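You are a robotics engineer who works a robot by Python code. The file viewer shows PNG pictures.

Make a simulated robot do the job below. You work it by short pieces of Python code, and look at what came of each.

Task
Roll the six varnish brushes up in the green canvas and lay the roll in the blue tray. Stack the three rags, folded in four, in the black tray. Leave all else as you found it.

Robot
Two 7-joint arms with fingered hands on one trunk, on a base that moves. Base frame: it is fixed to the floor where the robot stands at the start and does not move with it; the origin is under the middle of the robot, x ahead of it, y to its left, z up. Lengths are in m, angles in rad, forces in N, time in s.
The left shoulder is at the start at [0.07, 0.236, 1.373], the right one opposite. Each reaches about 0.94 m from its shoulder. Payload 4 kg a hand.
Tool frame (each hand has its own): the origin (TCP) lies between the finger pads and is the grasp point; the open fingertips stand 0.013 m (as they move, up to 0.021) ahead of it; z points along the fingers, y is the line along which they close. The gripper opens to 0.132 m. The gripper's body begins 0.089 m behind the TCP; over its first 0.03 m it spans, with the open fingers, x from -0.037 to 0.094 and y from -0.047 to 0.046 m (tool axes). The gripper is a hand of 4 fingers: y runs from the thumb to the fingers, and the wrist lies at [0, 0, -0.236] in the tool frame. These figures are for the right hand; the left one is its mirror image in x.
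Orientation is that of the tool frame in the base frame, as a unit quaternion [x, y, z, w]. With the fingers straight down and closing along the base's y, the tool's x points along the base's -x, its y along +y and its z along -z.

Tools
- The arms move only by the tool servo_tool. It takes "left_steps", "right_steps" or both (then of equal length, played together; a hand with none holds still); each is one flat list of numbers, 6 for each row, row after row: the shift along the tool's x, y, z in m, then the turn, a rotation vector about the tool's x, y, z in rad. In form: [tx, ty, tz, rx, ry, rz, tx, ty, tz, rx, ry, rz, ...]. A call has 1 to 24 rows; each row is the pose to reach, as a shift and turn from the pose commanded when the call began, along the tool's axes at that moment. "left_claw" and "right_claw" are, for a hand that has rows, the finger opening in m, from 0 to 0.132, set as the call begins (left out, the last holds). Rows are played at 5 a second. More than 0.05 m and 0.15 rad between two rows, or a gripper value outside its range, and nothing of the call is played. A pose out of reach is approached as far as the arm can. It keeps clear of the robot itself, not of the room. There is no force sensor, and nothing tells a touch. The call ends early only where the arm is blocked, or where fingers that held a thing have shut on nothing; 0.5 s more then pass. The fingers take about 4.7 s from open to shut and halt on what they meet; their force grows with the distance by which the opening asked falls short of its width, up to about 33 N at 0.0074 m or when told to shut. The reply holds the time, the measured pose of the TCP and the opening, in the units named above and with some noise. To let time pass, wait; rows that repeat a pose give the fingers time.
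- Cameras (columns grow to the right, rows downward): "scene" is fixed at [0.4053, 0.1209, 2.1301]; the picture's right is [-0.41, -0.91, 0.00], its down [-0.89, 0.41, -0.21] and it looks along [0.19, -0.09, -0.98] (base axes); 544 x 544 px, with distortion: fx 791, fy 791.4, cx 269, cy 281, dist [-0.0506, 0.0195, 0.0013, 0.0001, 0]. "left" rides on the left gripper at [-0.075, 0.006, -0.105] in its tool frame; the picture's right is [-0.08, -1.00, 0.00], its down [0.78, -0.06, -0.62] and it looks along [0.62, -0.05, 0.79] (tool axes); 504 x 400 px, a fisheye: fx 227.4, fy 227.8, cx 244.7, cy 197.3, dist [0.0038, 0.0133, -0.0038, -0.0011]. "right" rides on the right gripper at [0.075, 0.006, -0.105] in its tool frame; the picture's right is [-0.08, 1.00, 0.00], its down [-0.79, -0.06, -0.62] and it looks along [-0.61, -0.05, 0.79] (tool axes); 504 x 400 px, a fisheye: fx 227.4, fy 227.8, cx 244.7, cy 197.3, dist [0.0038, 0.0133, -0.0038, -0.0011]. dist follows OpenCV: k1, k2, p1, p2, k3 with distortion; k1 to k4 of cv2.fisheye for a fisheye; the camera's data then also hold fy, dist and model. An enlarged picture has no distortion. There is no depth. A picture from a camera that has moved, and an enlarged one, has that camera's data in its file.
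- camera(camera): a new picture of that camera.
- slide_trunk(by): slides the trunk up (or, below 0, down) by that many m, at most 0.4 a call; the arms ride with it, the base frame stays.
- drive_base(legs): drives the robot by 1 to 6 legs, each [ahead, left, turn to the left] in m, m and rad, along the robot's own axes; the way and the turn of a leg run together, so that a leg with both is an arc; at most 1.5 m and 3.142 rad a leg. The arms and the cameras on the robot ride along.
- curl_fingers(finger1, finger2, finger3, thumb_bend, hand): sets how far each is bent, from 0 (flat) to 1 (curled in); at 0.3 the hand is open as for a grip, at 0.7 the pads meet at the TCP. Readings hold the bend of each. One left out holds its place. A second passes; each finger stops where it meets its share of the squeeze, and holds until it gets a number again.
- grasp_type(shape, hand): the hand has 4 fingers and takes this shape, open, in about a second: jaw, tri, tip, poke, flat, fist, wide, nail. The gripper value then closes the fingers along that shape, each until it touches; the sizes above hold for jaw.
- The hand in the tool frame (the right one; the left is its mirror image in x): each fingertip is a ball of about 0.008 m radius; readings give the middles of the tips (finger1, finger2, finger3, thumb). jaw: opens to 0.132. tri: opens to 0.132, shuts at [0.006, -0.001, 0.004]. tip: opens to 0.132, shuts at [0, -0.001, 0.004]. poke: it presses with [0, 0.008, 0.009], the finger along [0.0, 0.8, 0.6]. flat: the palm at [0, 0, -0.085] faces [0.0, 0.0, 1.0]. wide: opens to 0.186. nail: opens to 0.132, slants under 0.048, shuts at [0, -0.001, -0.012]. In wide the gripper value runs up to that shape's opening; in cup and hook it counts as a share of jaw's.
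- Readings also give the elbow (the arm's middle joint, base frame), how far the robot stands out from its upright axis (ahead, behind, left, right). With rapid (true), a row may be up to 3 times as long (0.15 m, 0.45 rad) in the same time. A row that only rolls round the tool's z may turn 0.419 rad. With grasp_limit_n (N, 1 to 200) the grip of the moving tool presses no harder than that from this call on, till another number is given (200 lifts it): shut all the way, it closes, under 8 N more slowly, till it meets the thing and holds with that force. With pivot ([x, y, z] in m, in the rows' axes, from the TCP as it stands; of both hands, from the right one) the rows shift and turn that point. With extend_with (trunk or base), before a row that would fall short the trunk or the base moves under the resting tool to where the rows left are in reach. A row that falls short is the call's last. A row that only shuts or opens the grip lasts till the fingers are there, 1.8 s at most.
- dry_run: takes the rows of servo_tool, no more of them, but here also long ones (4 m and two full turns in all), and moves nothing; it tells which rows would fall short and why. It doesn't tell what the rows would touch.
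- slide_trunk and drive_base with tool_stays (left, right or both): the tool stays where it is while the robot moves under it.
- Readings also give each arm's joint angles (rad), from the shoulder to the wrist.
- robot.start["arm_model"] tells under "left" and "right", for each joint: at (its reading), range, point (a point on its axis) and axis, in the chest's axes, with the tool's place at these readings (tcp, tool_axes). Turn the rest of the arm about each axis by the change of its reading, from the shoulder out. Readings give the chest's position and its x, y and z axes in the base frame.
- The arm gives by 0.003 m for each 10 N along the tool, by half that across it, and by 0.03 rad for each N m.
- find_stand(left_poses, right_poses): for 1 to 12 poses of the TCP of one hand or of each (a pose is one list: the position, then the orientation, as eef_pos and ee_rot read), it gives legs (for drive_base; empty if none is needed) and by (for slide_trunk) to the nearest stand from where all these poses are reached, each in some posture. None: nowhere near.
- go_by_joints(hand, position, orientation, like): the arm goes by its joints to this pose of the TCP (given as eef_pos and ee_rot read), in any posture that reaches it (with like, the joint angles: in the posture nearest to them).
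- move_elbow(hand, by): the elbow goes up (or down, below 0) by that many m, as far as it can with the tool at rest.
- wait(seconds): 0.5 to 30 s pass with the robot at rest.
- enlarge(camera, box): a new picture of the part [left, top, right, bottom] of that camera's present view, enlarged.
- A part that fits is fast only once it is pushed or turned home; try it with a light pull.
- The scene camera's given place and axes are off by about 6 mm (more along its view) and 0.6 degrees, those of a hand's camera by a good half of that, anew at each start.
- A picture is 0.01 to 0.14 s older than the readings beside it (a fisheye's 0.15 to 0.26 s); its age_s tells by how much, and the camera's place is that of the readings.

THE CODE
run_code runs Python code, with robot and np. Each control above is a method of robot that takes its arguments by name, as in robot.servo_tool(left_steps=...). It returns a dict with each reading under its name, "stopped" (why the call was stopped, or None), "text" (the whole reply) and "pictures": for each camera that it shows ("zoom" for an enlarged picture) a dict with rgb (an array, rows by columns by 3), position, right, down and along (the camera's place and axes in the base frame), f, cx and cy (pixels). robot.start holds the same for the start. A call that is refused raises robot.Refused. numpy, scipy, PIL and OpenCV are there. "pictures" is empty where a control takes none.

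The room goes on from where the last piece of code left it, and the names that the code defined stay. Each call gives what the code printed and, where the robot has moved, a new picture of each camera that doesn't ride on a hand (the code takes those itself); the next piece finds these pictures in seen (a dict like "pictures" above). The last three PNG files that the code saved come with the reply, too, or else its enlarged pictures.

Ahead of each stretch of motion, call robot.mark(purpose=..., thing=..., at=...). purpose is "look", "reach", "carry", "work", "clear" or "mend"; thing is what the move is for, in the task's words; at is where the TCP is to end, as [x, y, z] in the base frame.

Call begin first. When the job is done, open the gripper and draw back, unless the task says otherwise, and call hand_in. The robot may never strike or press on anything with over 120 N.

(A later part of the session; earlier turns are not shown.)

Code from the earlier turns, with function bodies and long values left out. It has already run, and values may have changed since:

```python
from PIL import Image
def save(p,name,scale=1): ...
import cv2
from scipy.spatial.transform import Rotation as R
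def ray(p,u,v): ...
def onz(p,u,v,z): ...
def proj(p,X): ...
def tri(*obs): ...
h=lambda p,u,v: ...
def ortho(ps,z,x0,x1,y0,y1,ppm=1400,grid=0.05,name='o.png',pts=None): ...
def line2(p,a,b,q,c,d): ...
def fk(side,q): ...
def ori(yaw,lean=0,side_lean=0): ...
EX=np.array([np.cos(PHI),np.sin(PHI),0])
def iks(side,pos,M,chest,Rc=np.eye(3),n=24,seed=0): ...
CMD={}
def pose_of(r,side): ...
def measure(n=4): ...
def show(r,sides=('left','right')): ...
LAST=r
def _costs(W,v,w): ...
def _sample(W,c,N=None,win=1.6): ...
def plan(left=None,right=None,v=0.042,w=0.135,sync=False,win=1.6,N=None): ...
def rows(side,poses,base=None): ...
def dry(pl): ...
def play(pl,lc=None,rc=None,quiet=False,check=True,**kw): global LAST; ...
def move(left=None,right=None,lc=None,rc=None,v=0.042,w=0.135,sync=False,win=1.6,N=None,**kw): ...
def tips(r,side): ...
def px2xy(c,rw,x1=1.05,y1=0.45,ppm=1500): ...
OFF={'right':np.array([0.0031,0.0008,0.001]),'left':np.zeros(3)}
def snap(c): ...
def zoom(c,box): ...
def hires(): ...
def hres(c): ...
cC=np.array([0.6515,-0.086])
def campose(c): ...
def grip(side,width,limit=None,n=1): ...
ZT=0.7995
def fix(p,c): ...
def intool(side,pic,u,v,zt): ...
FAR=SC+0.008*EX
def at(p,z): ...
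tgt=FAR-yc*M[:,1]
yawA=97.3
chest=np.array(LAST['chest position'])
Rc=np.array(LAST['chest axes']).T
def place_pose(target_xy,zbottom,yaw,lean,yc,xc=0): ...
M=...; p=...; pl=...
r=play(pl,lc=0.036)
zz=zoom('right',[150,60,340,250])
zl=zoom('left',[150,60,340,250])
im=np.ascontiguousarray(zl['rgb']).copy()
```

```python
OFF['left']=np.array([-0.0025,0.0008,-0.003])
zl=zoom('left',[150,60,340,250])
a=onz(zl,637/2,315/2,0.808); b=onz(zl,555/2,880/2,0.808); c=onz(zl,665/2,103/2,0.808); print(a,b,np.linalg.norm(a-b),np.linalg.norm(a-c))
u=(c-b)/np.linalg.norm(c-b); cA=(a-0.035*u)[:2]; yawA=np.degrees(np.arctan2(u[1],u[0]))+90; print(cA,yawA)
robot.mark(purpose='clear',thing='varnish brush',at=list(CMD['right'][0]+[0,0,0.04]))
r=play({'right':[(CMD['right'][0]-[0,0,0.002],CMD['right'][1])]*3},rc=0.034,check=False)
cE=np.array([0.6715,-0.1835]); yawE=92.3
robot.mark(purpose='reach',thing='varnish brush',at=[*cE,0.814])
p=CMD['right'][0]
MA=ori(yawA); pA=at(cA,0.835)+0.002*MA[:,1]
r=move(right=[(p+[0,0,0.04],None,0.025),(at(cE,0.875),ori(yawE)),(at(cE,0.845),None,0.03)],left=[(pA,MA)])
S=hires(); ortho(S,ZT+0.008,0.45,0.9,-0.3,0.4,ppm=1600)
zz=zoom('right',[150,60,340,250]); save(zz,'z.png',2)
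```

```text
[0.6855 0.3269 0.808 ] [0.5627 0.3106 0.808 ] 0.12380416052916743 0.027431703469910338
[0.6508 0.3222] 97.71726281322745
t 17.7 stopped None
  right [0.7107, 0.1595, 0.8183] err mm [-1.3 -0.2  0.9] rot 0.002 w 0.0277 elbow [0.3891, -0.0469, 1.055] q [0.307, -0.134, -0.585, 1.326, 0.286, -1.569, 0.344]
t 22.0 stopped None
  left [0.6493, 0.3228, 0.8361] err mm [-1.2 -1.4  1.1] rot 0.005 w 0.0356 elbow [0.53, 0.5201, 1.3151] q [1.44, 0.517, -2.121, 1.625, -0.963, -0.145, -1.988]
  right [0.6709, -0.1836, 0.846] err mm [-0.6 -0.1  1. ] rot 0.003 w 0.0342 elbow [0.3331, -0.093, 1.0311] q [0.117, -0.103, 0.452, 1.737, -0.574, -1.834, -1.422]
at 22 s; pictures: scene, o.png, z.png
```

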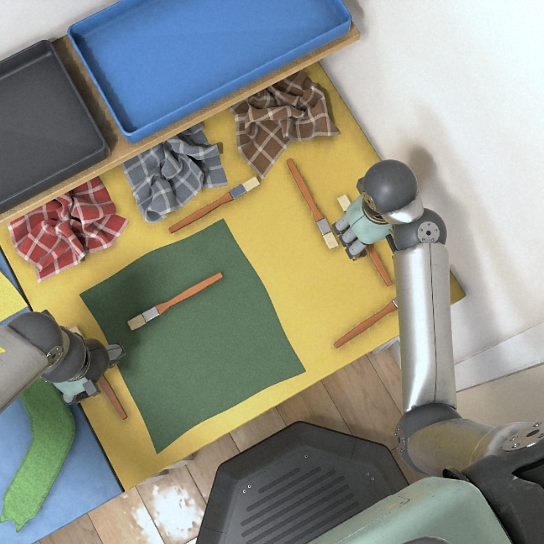

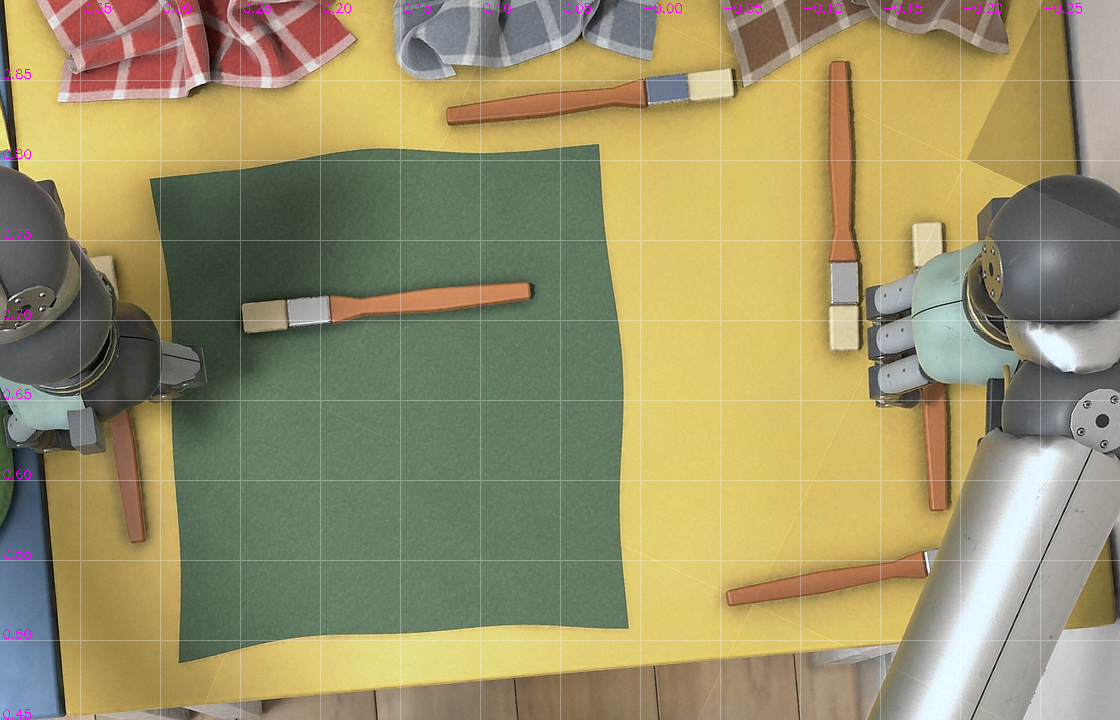

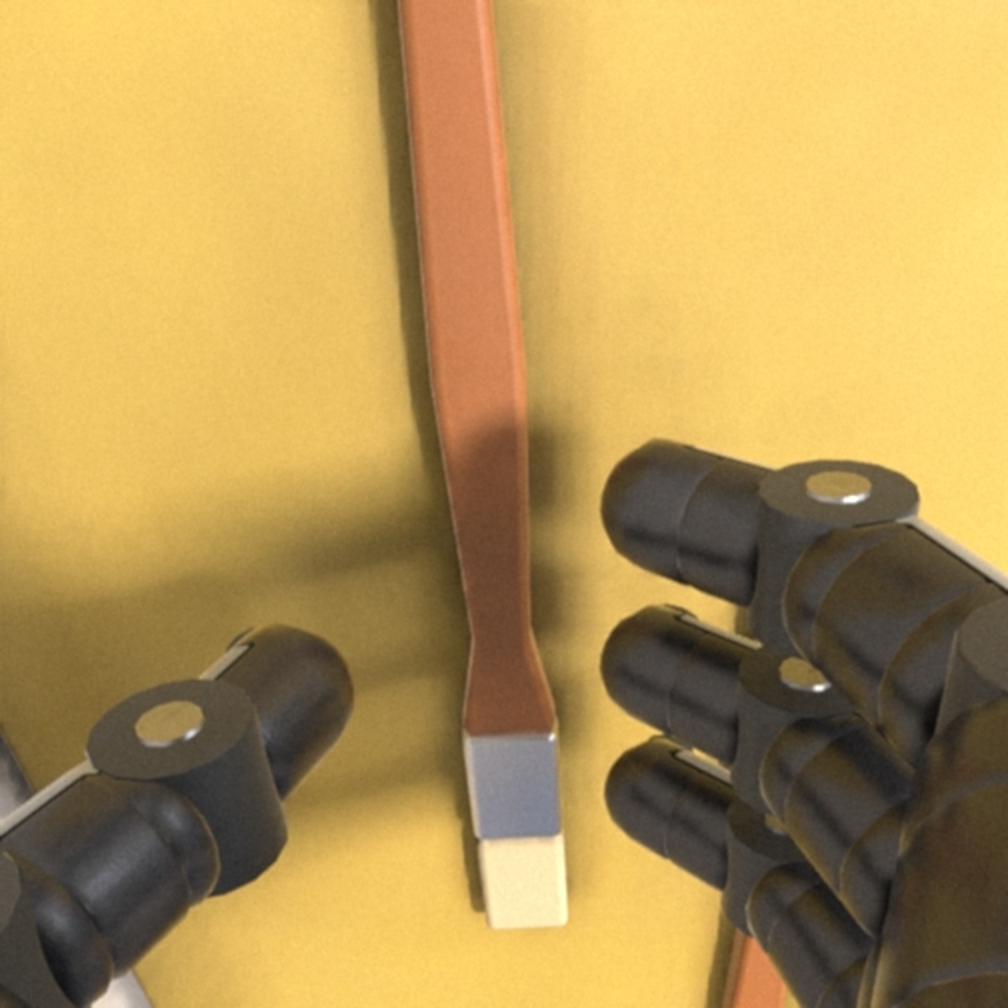

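```python
def brush_fit(pics,c,axis_deg,z,half=0.11,wid=0.02,name=None):
    ppm=2000; x0,x1,y0,y1=c[0]-half,c[0]+half,c[1]-half,c[1]+half
    im=ortho(pics,z,x0,x1,y0,y1,ppm=ppm,name=None)
    hsv=cv2.cvtColor(cv2.GaussianBlur(im,(3,3),0),cv2.COLOR_RGB2HSV)
    m=((hsv[...,0]<=14)|(hsv[...,0]>=176))&(hsv[...,1]>95)&(hsv[...,2]>55)
    rr,cc=np.nonzero(m); Pq=np.stack([x1-(rr+.5)/ppm,y1-(cc+.5)/ppm],1)
    u=np.array([np.cos(np.radians(axis_deg)),np.sin(np.radians(axis_deg))]); n=np.array([-u[1],u[0]])
    s_=(Pq-c[:2])@u; t=(Pq-c[:2])@n; k=np.abs(t)<wid; s_,t=s_[k],t[k]
    bins=np.arange(s_.min(),s_.max(),0.004); mid=[]
    for b in bins:
        kk=(s_>=b)&(s_<b+0.004)
        if kk.sum()>100: mid.append((b+0.002,np.median(t[kk])))
    mid=np.array(mid); co=np.polyfit(mid[:,0],mid[:,1],1)
    send=np.percentile(s_,99.8); sc=send-0.0345
    ctr=c[:2]+u*sc+n*np.polyval(co,sc)
    if name: im[m]=(im[m]*.5+np.array([127,0,127])).astype(np.uint8); Image.fromarray(im).save(name)
    return ctr,axis_deg+np.degrees(np.arctan(co[0])),(round(s_.min(),4),round(send,4))
RR=hres('right'); LL=hres('left')
e=brush_fit(RR,cE,2.3,0.808); a=brush_fit(LL,cA,7.7,0.808); print(e,a)
cE=e[0]; ME=ori(e[1]+90); cA=a[0]; MA=ori(a[1]+90)
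assert np.linalg.norm(cE-CMD['right'][0][:2])<0.008 and np.linalg.norm(cA-CMD['left'][0][:2])<0.008
pE=at(cE,0.8125)+0.003*ME[:,1]; pA=at(cA,0.8135)+0.003*MA[:,1]
r=move(right=[(pE+[0,0,0.012],ME,0.025),(pE,None,0.012)],left=[(pA+[0,0,0.01],MA,0.025),(pA,None,0.012)],win=1.0)
```

```text
(array([ 0.6715, -0.1826]), np.float64(2.062049418414763), (np.float64(-0.0889), np.float64(0.0345))) (array([0.6526, 0.3234]), np.float64(7.376215950477749), (np.float64(-0.0883), np.float64(0.0364)))
t 23.4 stopped None
  left [0.6509, 0.3257, 0.8149] err mm [-1.3 -0.6  1.4] rot 0.006 w 0.0356 elbow [0.53, 0.5148, 1.3022] q [1.4, 0.499, -2.133, 1.567, -0.929, -0.148, -2.021]
  right [0.6705, -0.1794, 0.8131] err mm [-0.9  0.2  0.6] rot 0.006 w 0.0342 elbow [0.3249, -0.1071, 1.029] q [0.089, -0.061, 0.407, 1.656, -0.572, -1.737, -1.374]
at 23 s; pictures: scene, 125_zoom.png, 126_zoom.png, 127_zoom.png
```

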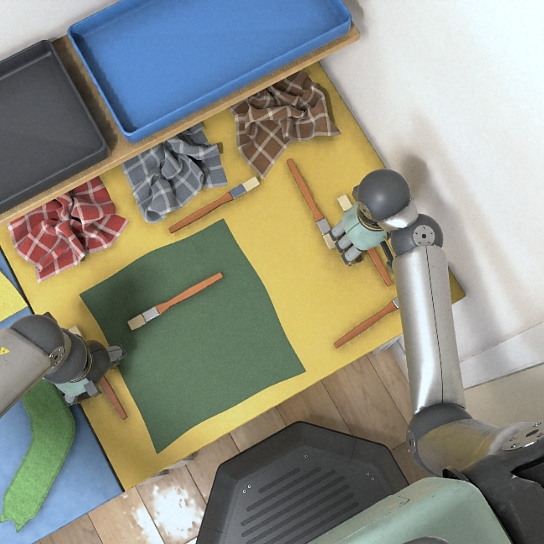

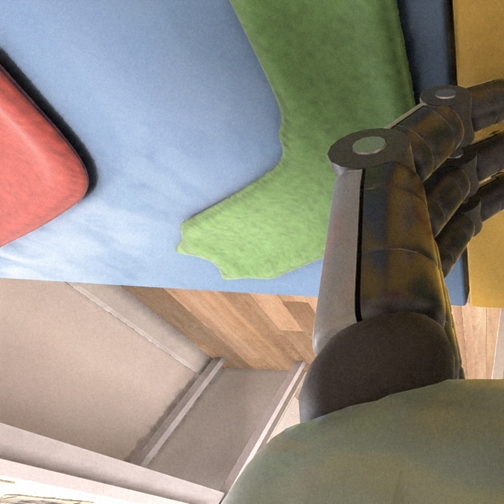

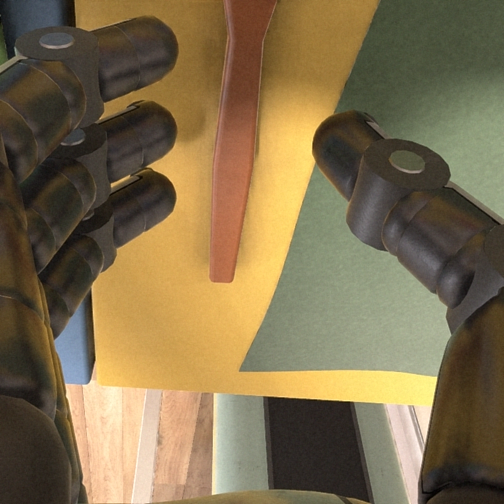

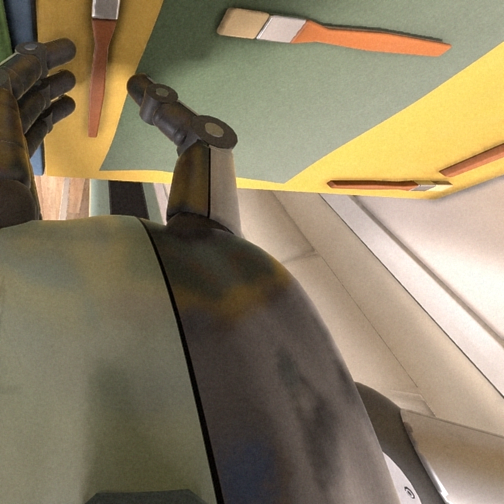

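```python
r=grip('both',0.0,8)
def inhand(side,head_sign):
    """brush offset along tool y and its angle, from the hand camera; head_sign: +1 if the head is at tool +x"""
    p,M=pose_of(LAST,side); pics=[snap(side),zoom(side,[150,40,340,270])]
    ax=M[:,0]*head_sign; adeg=np.degrees(np.arctan2(ax[1],ax[0]))
    c,ang,ends=brush_fit(pics,p[:2]-0.003*M[:2,1],adeg,p[2]-0.005,wid=0.012,name='b_'+side+'.png')
    d=M.T@(at(c,p[2])-p); return d[0],d[1],ang-adeg,ends
iE=inhand('right',-1); iA=inhand('left',-1); print(iE,iA)
```

```text
t 25.3 stopped None
  left [0.6511, 0.3251, 0.8155] err mm [-1.1 -1.2  2. ] rot 0.006 w 0.0129 elbow [0.53, 0.5148, 1.3022] q [1.401, 0.499, -2.133, 1.569, -0.929, -0.148, -2.019]
  right [0.6704, -0.1795, 0.8131] err mm [-1.   0.1  0.6] rot 0.006 w 0.0137 elbow [0.3249, -0.1071, 1.029] q [0.091, -0.061, 0.407, 1.656, -0.572, -1.737, -1.374]
  tips [[-0.0229, 0.0146, 0.0056], [0.0, 0.0134, 0.0053], [0.0224, 0.013, 0.0054], [-0.0004, -0.0156, 0.0031]]
  tips [[0.0236, 0.0145, 0.0048], [-0.0004, 0.0136, 0.0053], [-0.0226, 0.0149, 0.0054], [-0.0002, -0.0145, 0.0028]]
(np.float64(0.00027255431329775546), np.float64(-0.001020600731550671), np.float64(-2.007262420913956), (np.float64(-0.0887), np.float64(0.0342))) (np.float64(-0.002056210567170842), np.float64(-0.0014277109814085501), np.float64(-0.6160165923694745), (np.float64(-0.0862), np.float64(0.0366)))
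at 25 s; pictures: scene, b_right.png, b_left.png
```

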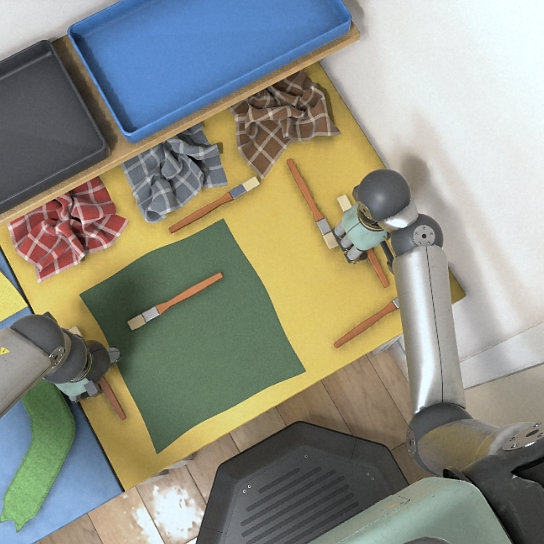

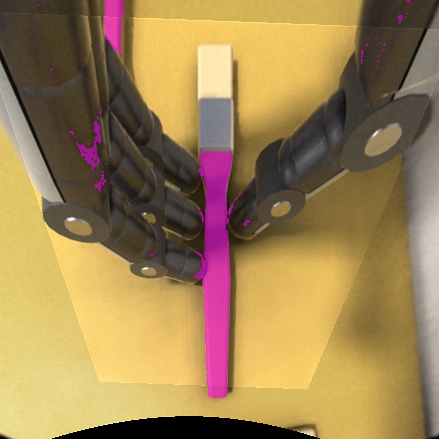

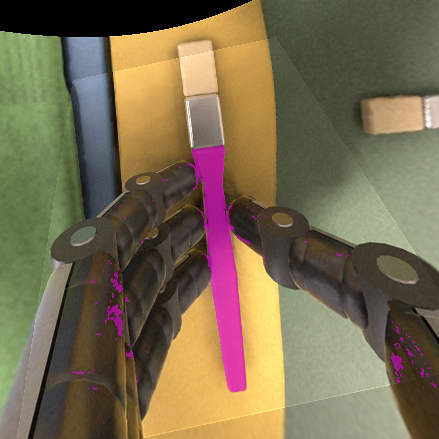

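```python
FAR=np.array([0.7105,0.1585,0]); NEAR=FAR-0.0162*EX; AX=4.8
pr,Mr=place_pose(NEAR,0.811,AX+1.7,6,-0.001)
ML=ori(180+AX+0.6)
robot.mark(purpose='carry',thing='varnish brush',at=list(pr))
p=CMD['right'][0]; q=CMD['left'][0]
r=move(right=[(p+[0,0,0.04],None,0.025),(pr+[0,0,0.04],Mr),(pr+[0,0,0.012],None,0.025),(pr,None,0.012)],
       left=[(q+[0,0,0.04],None,0.025),((0.70,0.365,0.885),ML)])
print(tips(r,'right'))
zz=zoom('right',[150,40,340,270]); save(zz,'z.png',2)
```

```text
clock: 26.7
left_eef_pos: [0.6584, 0.333, 0.859]
left_ee_rot: [-0.18, 0.984, -0.001, 0.0]
left_width: 0.0
left_shape: jaw
left_bend: [0.71, 0.7, 0.71, 0.7]
left_fingertips: [[-0.0233, 0.0052, 0.0047], [0.0003, 0.0068, 0.0064], [0.023, 0.0046, 0.0058], [0.0002, -0.0091, 0.0044]]
left_joint angles: [1.457, 0.564, -2.061, 1.648, -1.025, -0.14, -1.785]
left_elbow: [0.5229, 0.534, 1.3231]
right_eef_pos: [0.6746, -0.1119, 0.8554]
right_ee_rot: [0.13, 0.991, 0.007, 0.008]
right_width: 0.0
right_shape: jaw
right_bend: [0.7, 0.7, 0.7, 0.7]
right_fingertips: [[0.0228, 0.0078, 0.005], [-0.0005, 0.0075, 0.0055], [-0.0235, 0.0065, 0.0047], [-0.0007, -0.0085, 0.0042]]
right_joint angles: [0.075, -0.113, 0.244, 1.785, -0.443, -1.836, -1.045]
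right_elbow: [0.3199, -0.084, 1.0299]
left joints allow a turn about the tool's z of: [1.396, -4.887]
right joints allow a turn about the tool's z of: [5.061, -0.873]
trunk travel left (down, up): [-0.851, 0.089]
robot x, y, heading: [0.1815, 0.1121, 0.073]
stands out: [0.59, 0.29, 0.48, 0.32]
chest position: [0.1833, 0.1107, 1.372]
chest axes: [[0.9973, 0.074, -0.0034], [-0.074, 0.9973, -0.0008], [0.0033, 0.0011, 1.0]]
stopped in row 5 (right hand): the held thing left the tool; the commanded pose is now the measured one
Traceback (most recent call last):
  File "code23", line 7, in <module>
    r=move(right=[(p+[0,0,0.04],None,0.025),(pr+[0,0,0.04],Mr),(pr+[0,0,0.012],None,0.025),(pr,None,0.012)],
  File "code11", line 56, in move
    return play(plan(left,right,v,w,sync,win,N),lc,rc,**kw)
  File "code11", line 52, in play
    print(r['text']); raise RuntimeError('stopped')
                      ^^^^^^^^^^^^^^^^^^^^^^^^^^^^^
RuntimeError: stopped
at 27 s; pictures: scene
```

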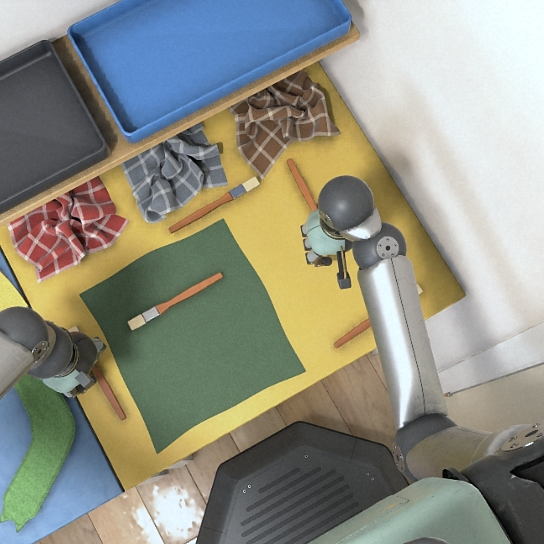

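```python
def resync(*sides):
    for side in sides or ('left','right'): CMD[side]=pose_of(LAST,side)
resync()
RR=hres('right'); LL=hres('left')
ortho(RR,0.808,0.55,0.85,-0.28,0.0,ppm=2500,name='or.png'); ortho(LL,0.808,0.52,0.8,0.2,0.45,ppm=2500,name='ol.png')
save(zoom('right',[170,110,320,230]),'z.png',2)
```

```text
at 27 s; pictures: or.png, ol.png, z.png
```

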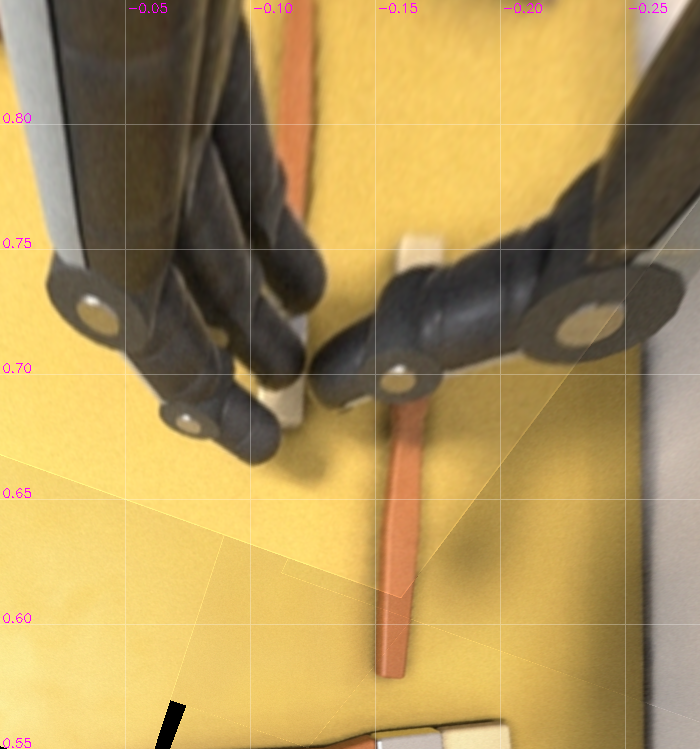

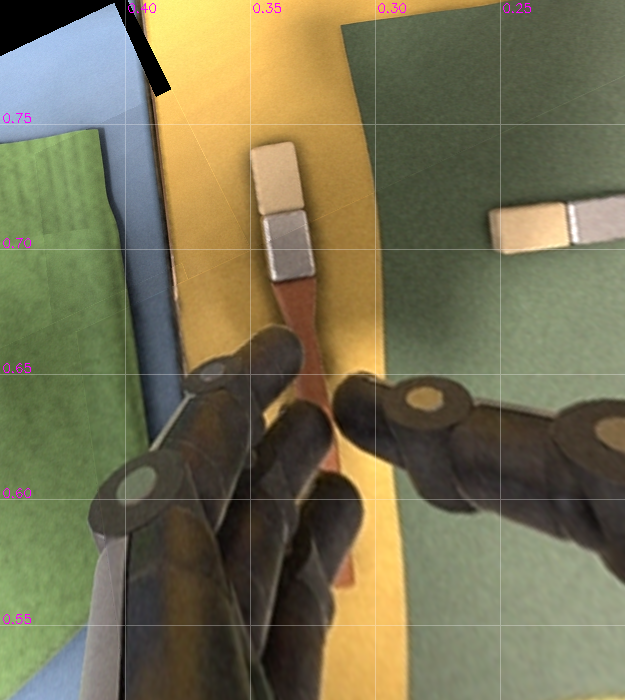

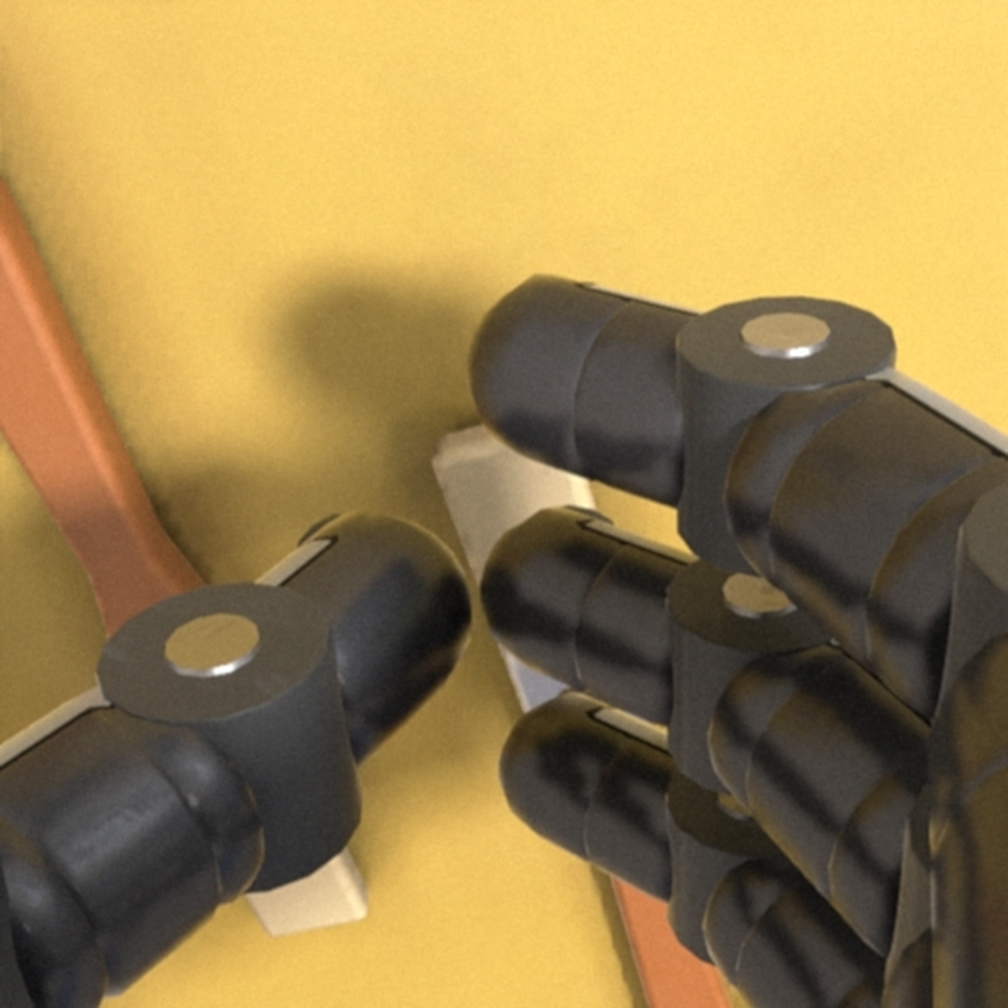

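```python
robot.mark(purpose='mend',thing='varnish brushes',at=[0.68,-0.181,0.845])
for side in ('right','left'):
    r=robot.grasp_type(shape='nail',hand=side); LAST=r; print(r[side+'_width'],r[side+'_fingertips'],r[side+'_bend'])
resync()
S=hires(); ortho(S,0.808,0.45,0.9,-0.3,0.4,ppm=1600)
save(snap('right'),'r.png',2)
```

```text
0.1319 [[0.0228, 0.0928, -0.0051], [0.0002, 0.0708, 0.0073], [-0.0223, 0.0948, -0.006], [-0.0009, -0.0678, 0.0065]] [0.12, 0.32, 0.09, 0.33]
0.1319 [[-0.0231, 0.0941, -0.0049], [-0.0004, 0.0713, 0.0067], [0.0231, 0.094, -0.0047], [0.0006, -0.0704, 0.0062]] [0.11, 0.31, 0.1, 0.31]
at 28 s; pictures: scene, o.png, r.png
```

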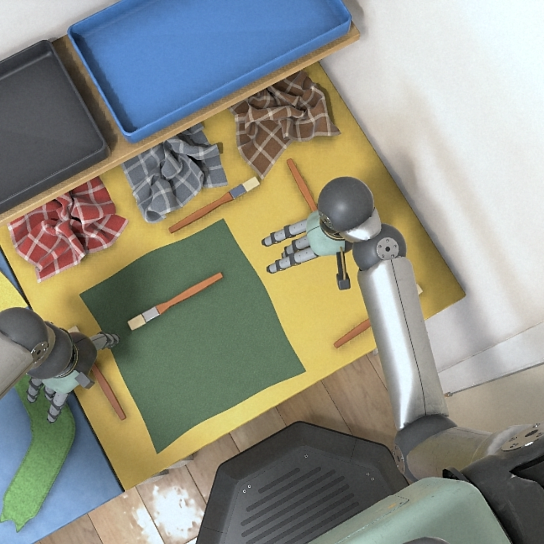

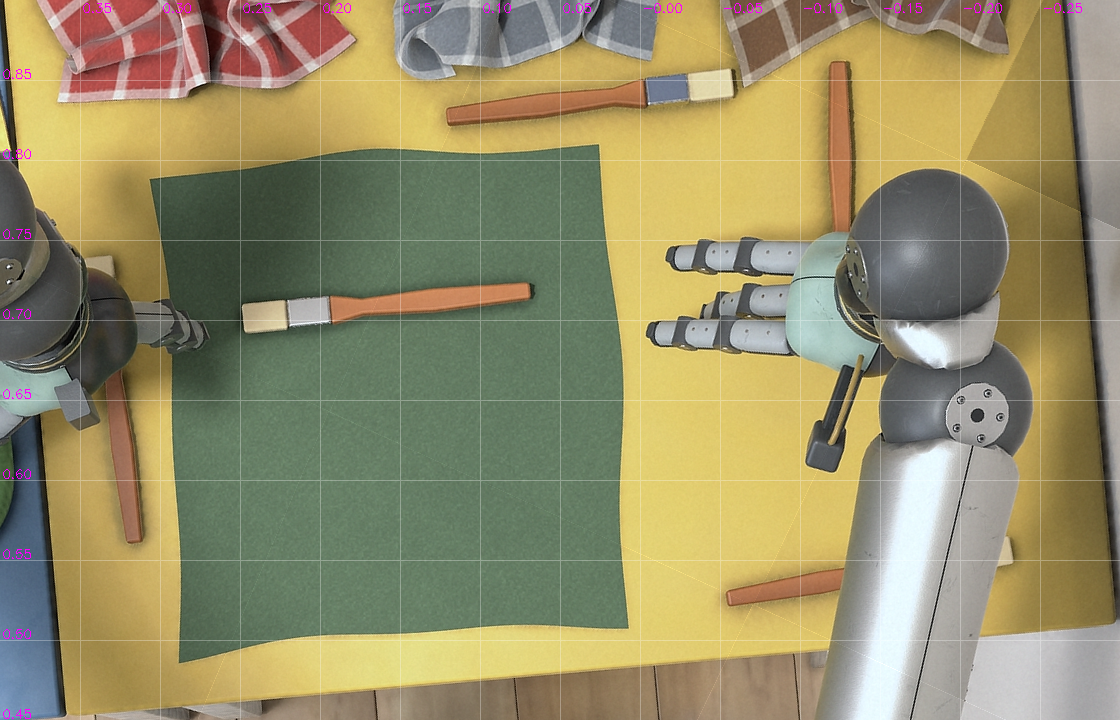

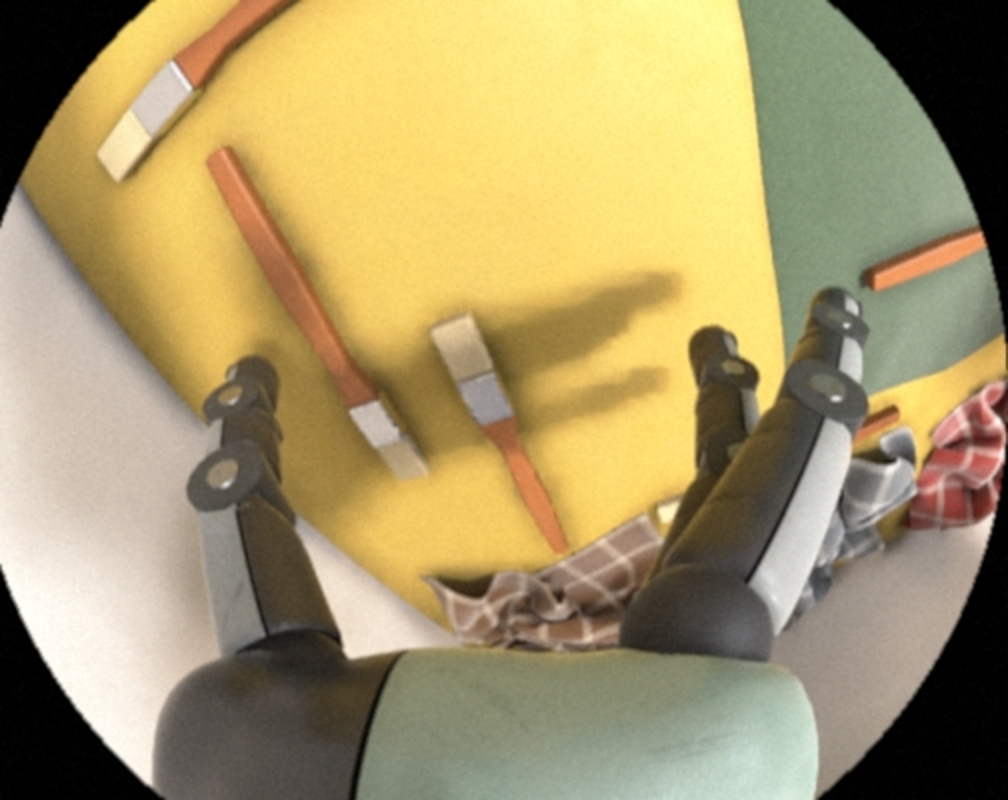

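```python
RR=hres('right'); LL=hres('left')
e=brush_fit(RR,cE,1.5,0.808); a=brush_fit(LL,cA,8,0.8095); print(e,a)
def unit(deg): return np.array([np.cos(np.radians(deg)),np.sin(np.radians(deg)),0])
ME=ori(e[1]+90); MA=ori(a[1]+90)
gE=at(e[0],0)+0.009*unit(e[1]); gA=at(a[0],0)+0.009*unit(a[1])
r=move(right=[(at(gE,0.84),ME)],left=[(at(gA,0.84),MA)],lc=0.024,rc=0.024,N=20)
print(r['right_fingertips'],r['left_fingertips'])
save(zoom('right',[150,60,380,270]),'z.png',2); save(zoom('left',[110,60,340,270]),'zl.png',2)
```

```text
(array([ 0.6697, -0.1792]), np.float64(0.013000036543585392), (np.float64(-0.0898), np.float64(0.0328))) (array([0.6529, 0.3254]), np.float64(6.882157399496171), (np.float64(-0.0882), np.float64(0.0351)))
t 33.0 stopped None
  left [0.6625, 0.3261, 0.8397] err mm [ 0.7 -0.4 -0.3] rot 0.002 w 0.0238 elbow [0.531, 0.5191, 1.3161] q [1.443, 0.513, -2.108, 1.593, -0.97, -0.127, -2.025]
  right [0.6792, -0.1794, 0.8392] err mm [ 0.5 -0.2 -0.8] rot 0.005 w 0.0241 elbow [0.3382, -0.098, 1.0319] q [0.129, -0.086, 0.428, 1.696, -0.559, -1.81, -1.367]
[[0.023, 0.0986, -0.0085], [0.0002, 0.0198, -0.0113], [-0.0229, 0.1012, -0.0112], [0.0008, -0.0208, -0.0123]] [[-0.0232, 0.1029, -0.0128], [-0.0007, 0.0197, -0.0114], [0.0226, 0.1025, -0.0118], [0.0001, -0.0223, -0.0133]]
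at 33 s; pictures: scene, z.png, zl.png
```

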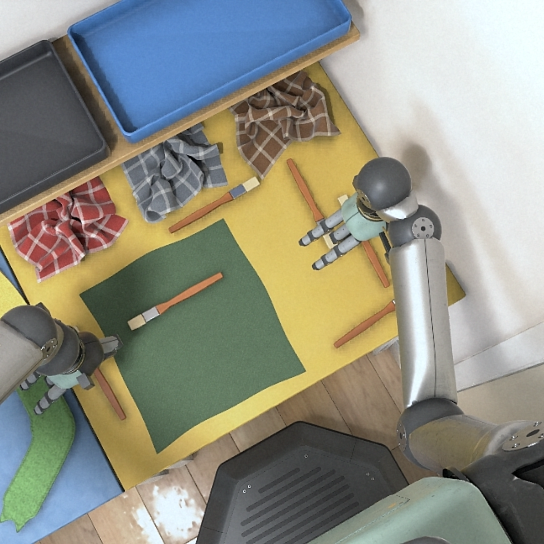

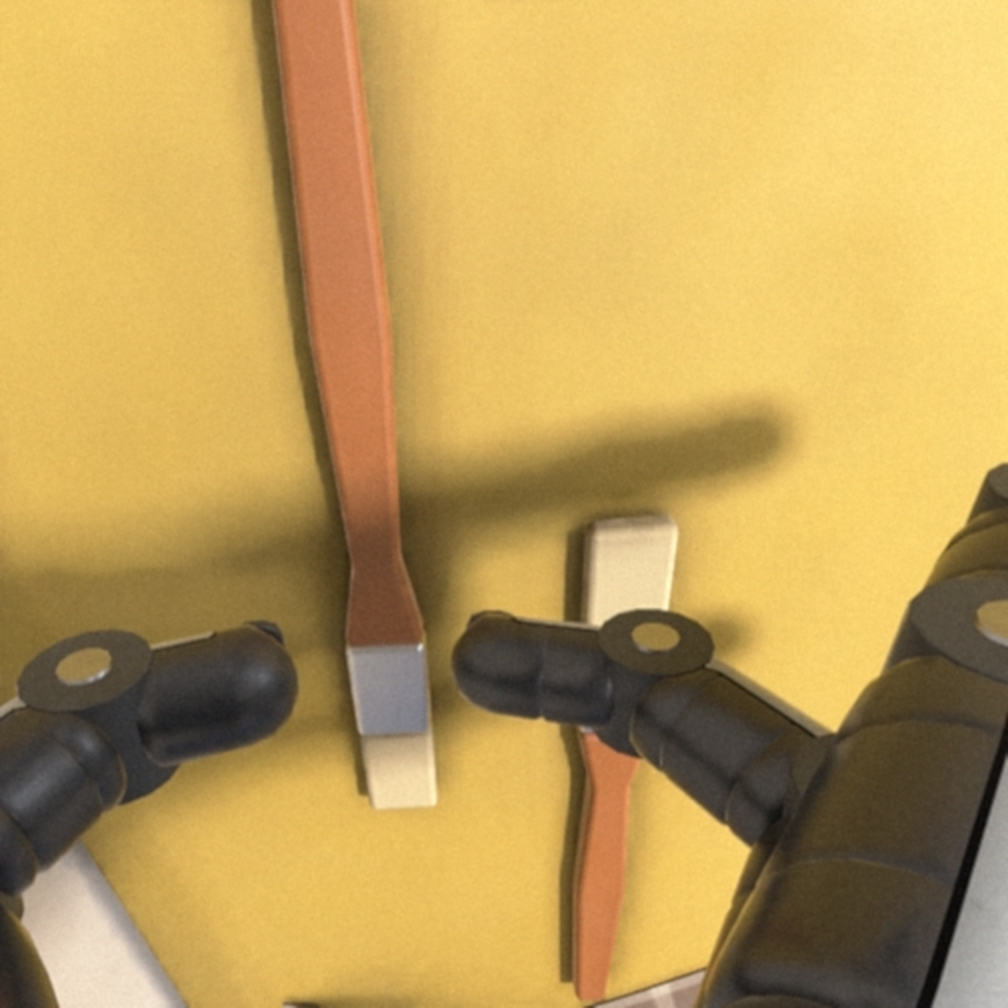

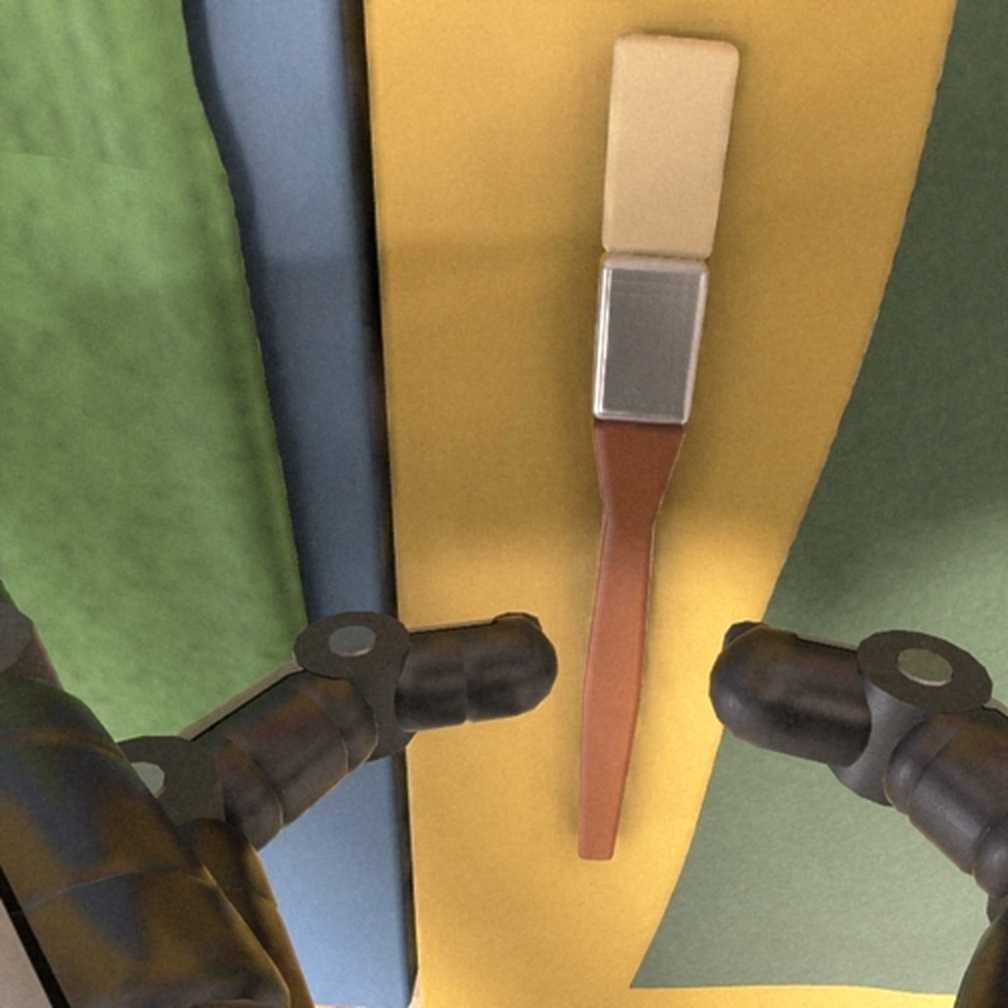

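```python
def roll_x(M,deg): # raises the +y (finger) side
    return M@R.from_rotvec([-np.radians(deg),0,0]).as_matrix()
RR=hres('right'); LL=hres('left')
e=brush_fit(RR,e[0],e[1],0.808,wid=0.012); a=brush_fit(LL,a[0],a[1],0.8095,wid=0.012); print(e,a)
ME=roll_x(ori(e[1]+90),1.0); MA=roll_x(ori(a[1]+90),2.5); print(MA[:,1])
gE=at(e[0],0)+0.002*unit(e[1])+0.001*ME[:,1]; gA=at(a[0],0)+0.008*unit(a[1])+0.001*MA[:,1]
r=move(right=[(at(gE,0.812),ME,0.025),(at(gE,0.796),None,0.01)],left=[(at(gA,0.812),MA,0.025),(at(gA,0.797),None,0.01)],win=1.0)
print(r['right_fingertips'],r['left_fingertips'])
save(zoom('right',[150,60,380,270]),'z.png',2); save(zoom('left',[110,60,340,270]),'zl.png',2)
```

```text
(array([ 0.6705, -0.1818]), np.float64(0.11836282979765336), (np.float64(-0.0878), np.float64(0.0352))) (array([0.6532, 0.3247]), np.float64(6.809427024447074), (np.float64(-0.0886), np.float64(0.0348)))
[-0.1185  0.992   0.0436]
t 34.3 stopped None
  left [0.6616, 0.326, 0.7972] err mm [ 0.5 -0.7  0.2] rot 0.003 w 0.0238 elbow [0.537, 0.494, 1.289] q [1.363, 0.435, -2.136, 1.466, -0.942, -0.145, -2.046]
  right [0.6728, -0.1814, 0.7958] err mm [ 0.3 -0.6 -0.2] rot 0.005 w 0.0241 elbow [0.327, -0.1118, 1.0291] q [0.093, -0.045, 0.408, 1.599, -0.56, -1.686, -1.342]
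[[0.0222, 0.0992, -0.0091], [0.0002, 0.0198, -0.0113], [-0.0229, 0.1012, -0.0112], [-0.0002, -0.021, -0.0132]] [[-0.0225, 0.1041, -0.0118], [-0.0007, 0.0197, -0.0114], [0.0226, 0.1025, -0.0118], [0.0004, -0.0214, -0.0124]]
at 34 s; pictures: scene, z.png, zl.png
```

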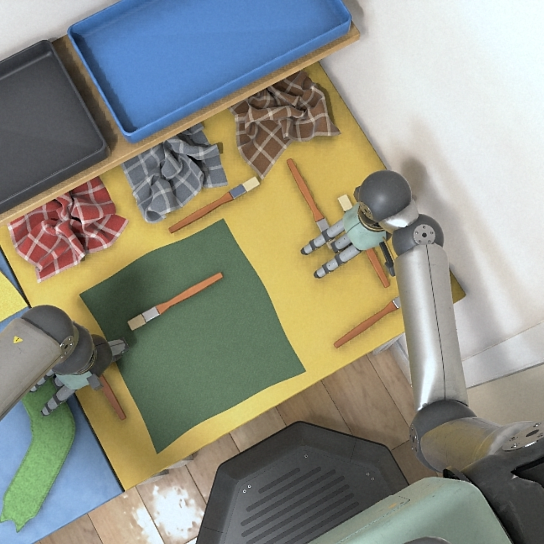

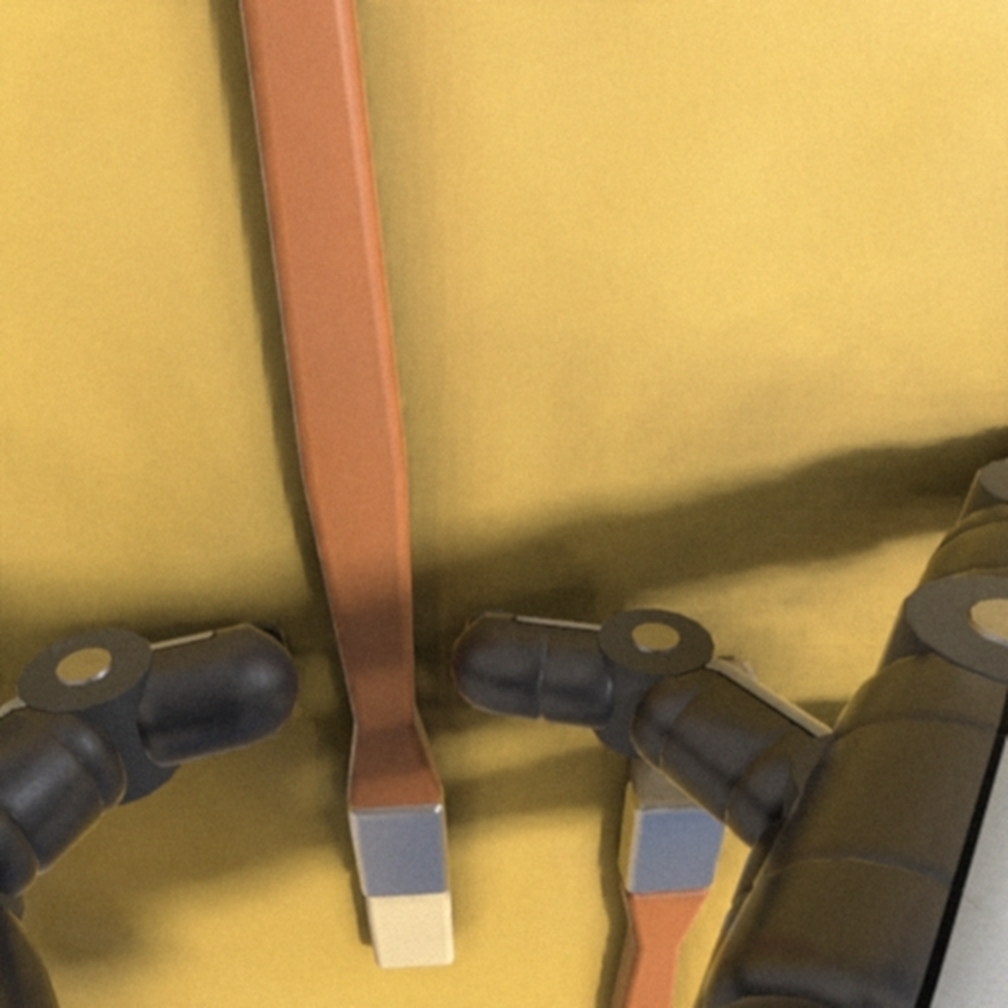

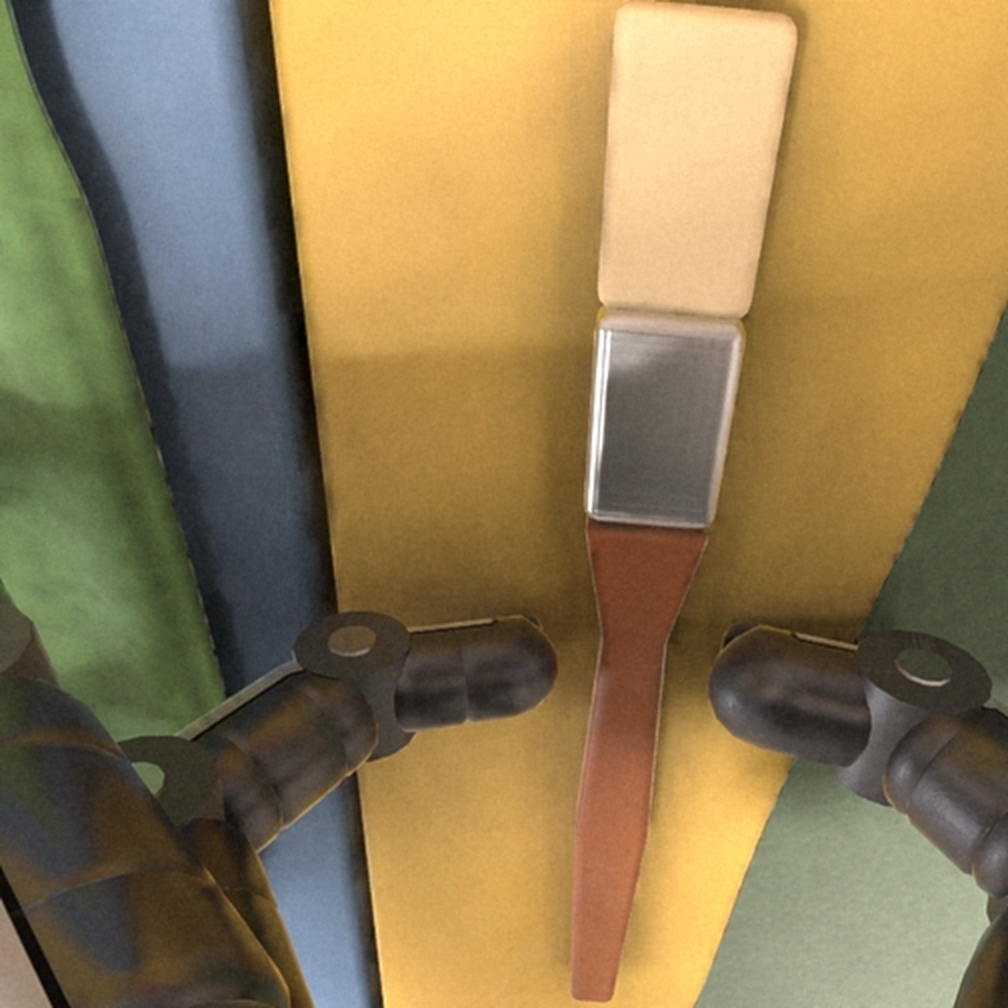

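```python
pl={k:[(CMD[k][0]-[0,0,0.002],CMD[k][1])] for k in ('left','right')}
r=play(pl,lc=0.0,rc=0.0,grasp_limit_n=5,check=False)
print(r['right_fingertips'],r['left_fingertips'])
pl={k:[(CMD[k][0]+[0,0,0.008*i],CMD[k][1]) for i in range(1,5)] for k in ('left','right')}
r=play(pl,check=False)
print(r['right_fingertips'],r['left_fingertips'])
save(zoom('right',[150,60,380,270]),'z.png',2); save(zoom('left',[110,60,340,270]),'zl.png',2)
```

```text
t 35.0 stopped None
  left [0.6619, 0.3257, 0.7965] err mm [ 0.8 -1.   1.5] rot 0.001 w 0.0151 elbow [0.5371, 0.4941, 1.2881] q [1.361, 0.433, -2.136, 1.463, -0.939, -0.145, -2.049]
  right [0.6731, -0.1818, 0.7954] err mm [ 0.6 -1.   1.4] rot 0.006 w 0.0154 elbow [0.326, -0.114, 1.0291] q [0.093, -0.042, 0.403, 1.595, -0.559, -1.681, -1.339]
[[0.0222, 0.0992, -0.0091], [-0.0008, 0.0132, -0.0106], [-0.0229, 0.1012, -0.0112], [-0.0001, -0.0171, -0.0131]] [[-0.0225, 0.1041, -0.0118], [0.0004, 0.0141, -0.0104], [0.0226, 0.1025, -0.0118], [0.0004, -0.0172, -0.0135]]
t 36.3 stopped None
  left [0.6618, 0.3263, 0.827] err mm [ 0.7 -0.4 -0. ] rot 0.003 w 0.0132 elbow [0.5369, 0.505, 1.3072] q [1.419, 0.468, -2.115, 1.546, -0.993, -0.143, -2.011]
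  right [0.6728, -0.1816, 0.8255] err mm [ 0.3 -0.8 -0.5] rot 0.003 w 0.012 elbow [0.331, -0.0989, 1.03] q [0.11, -0.087, 0.445, 1.679, -0.569, -1.775, -1.374]
[[0.0228, 0.0872, -0.001], [-0.0002, 0.0135, -0.0113], [-0.0229, 0.0895, -0.0008], [-0.0001, -0.0171, -0.0131]] [[-0.0228, 0.0899, -0.0021], [-0.0006, 0.0135, -0.0114], [0.0231, 0.088, -0.0002], [0.0004, -0.0172, -0.0135]]
at 36 s; pictures: scene, z.png, zl.png
```

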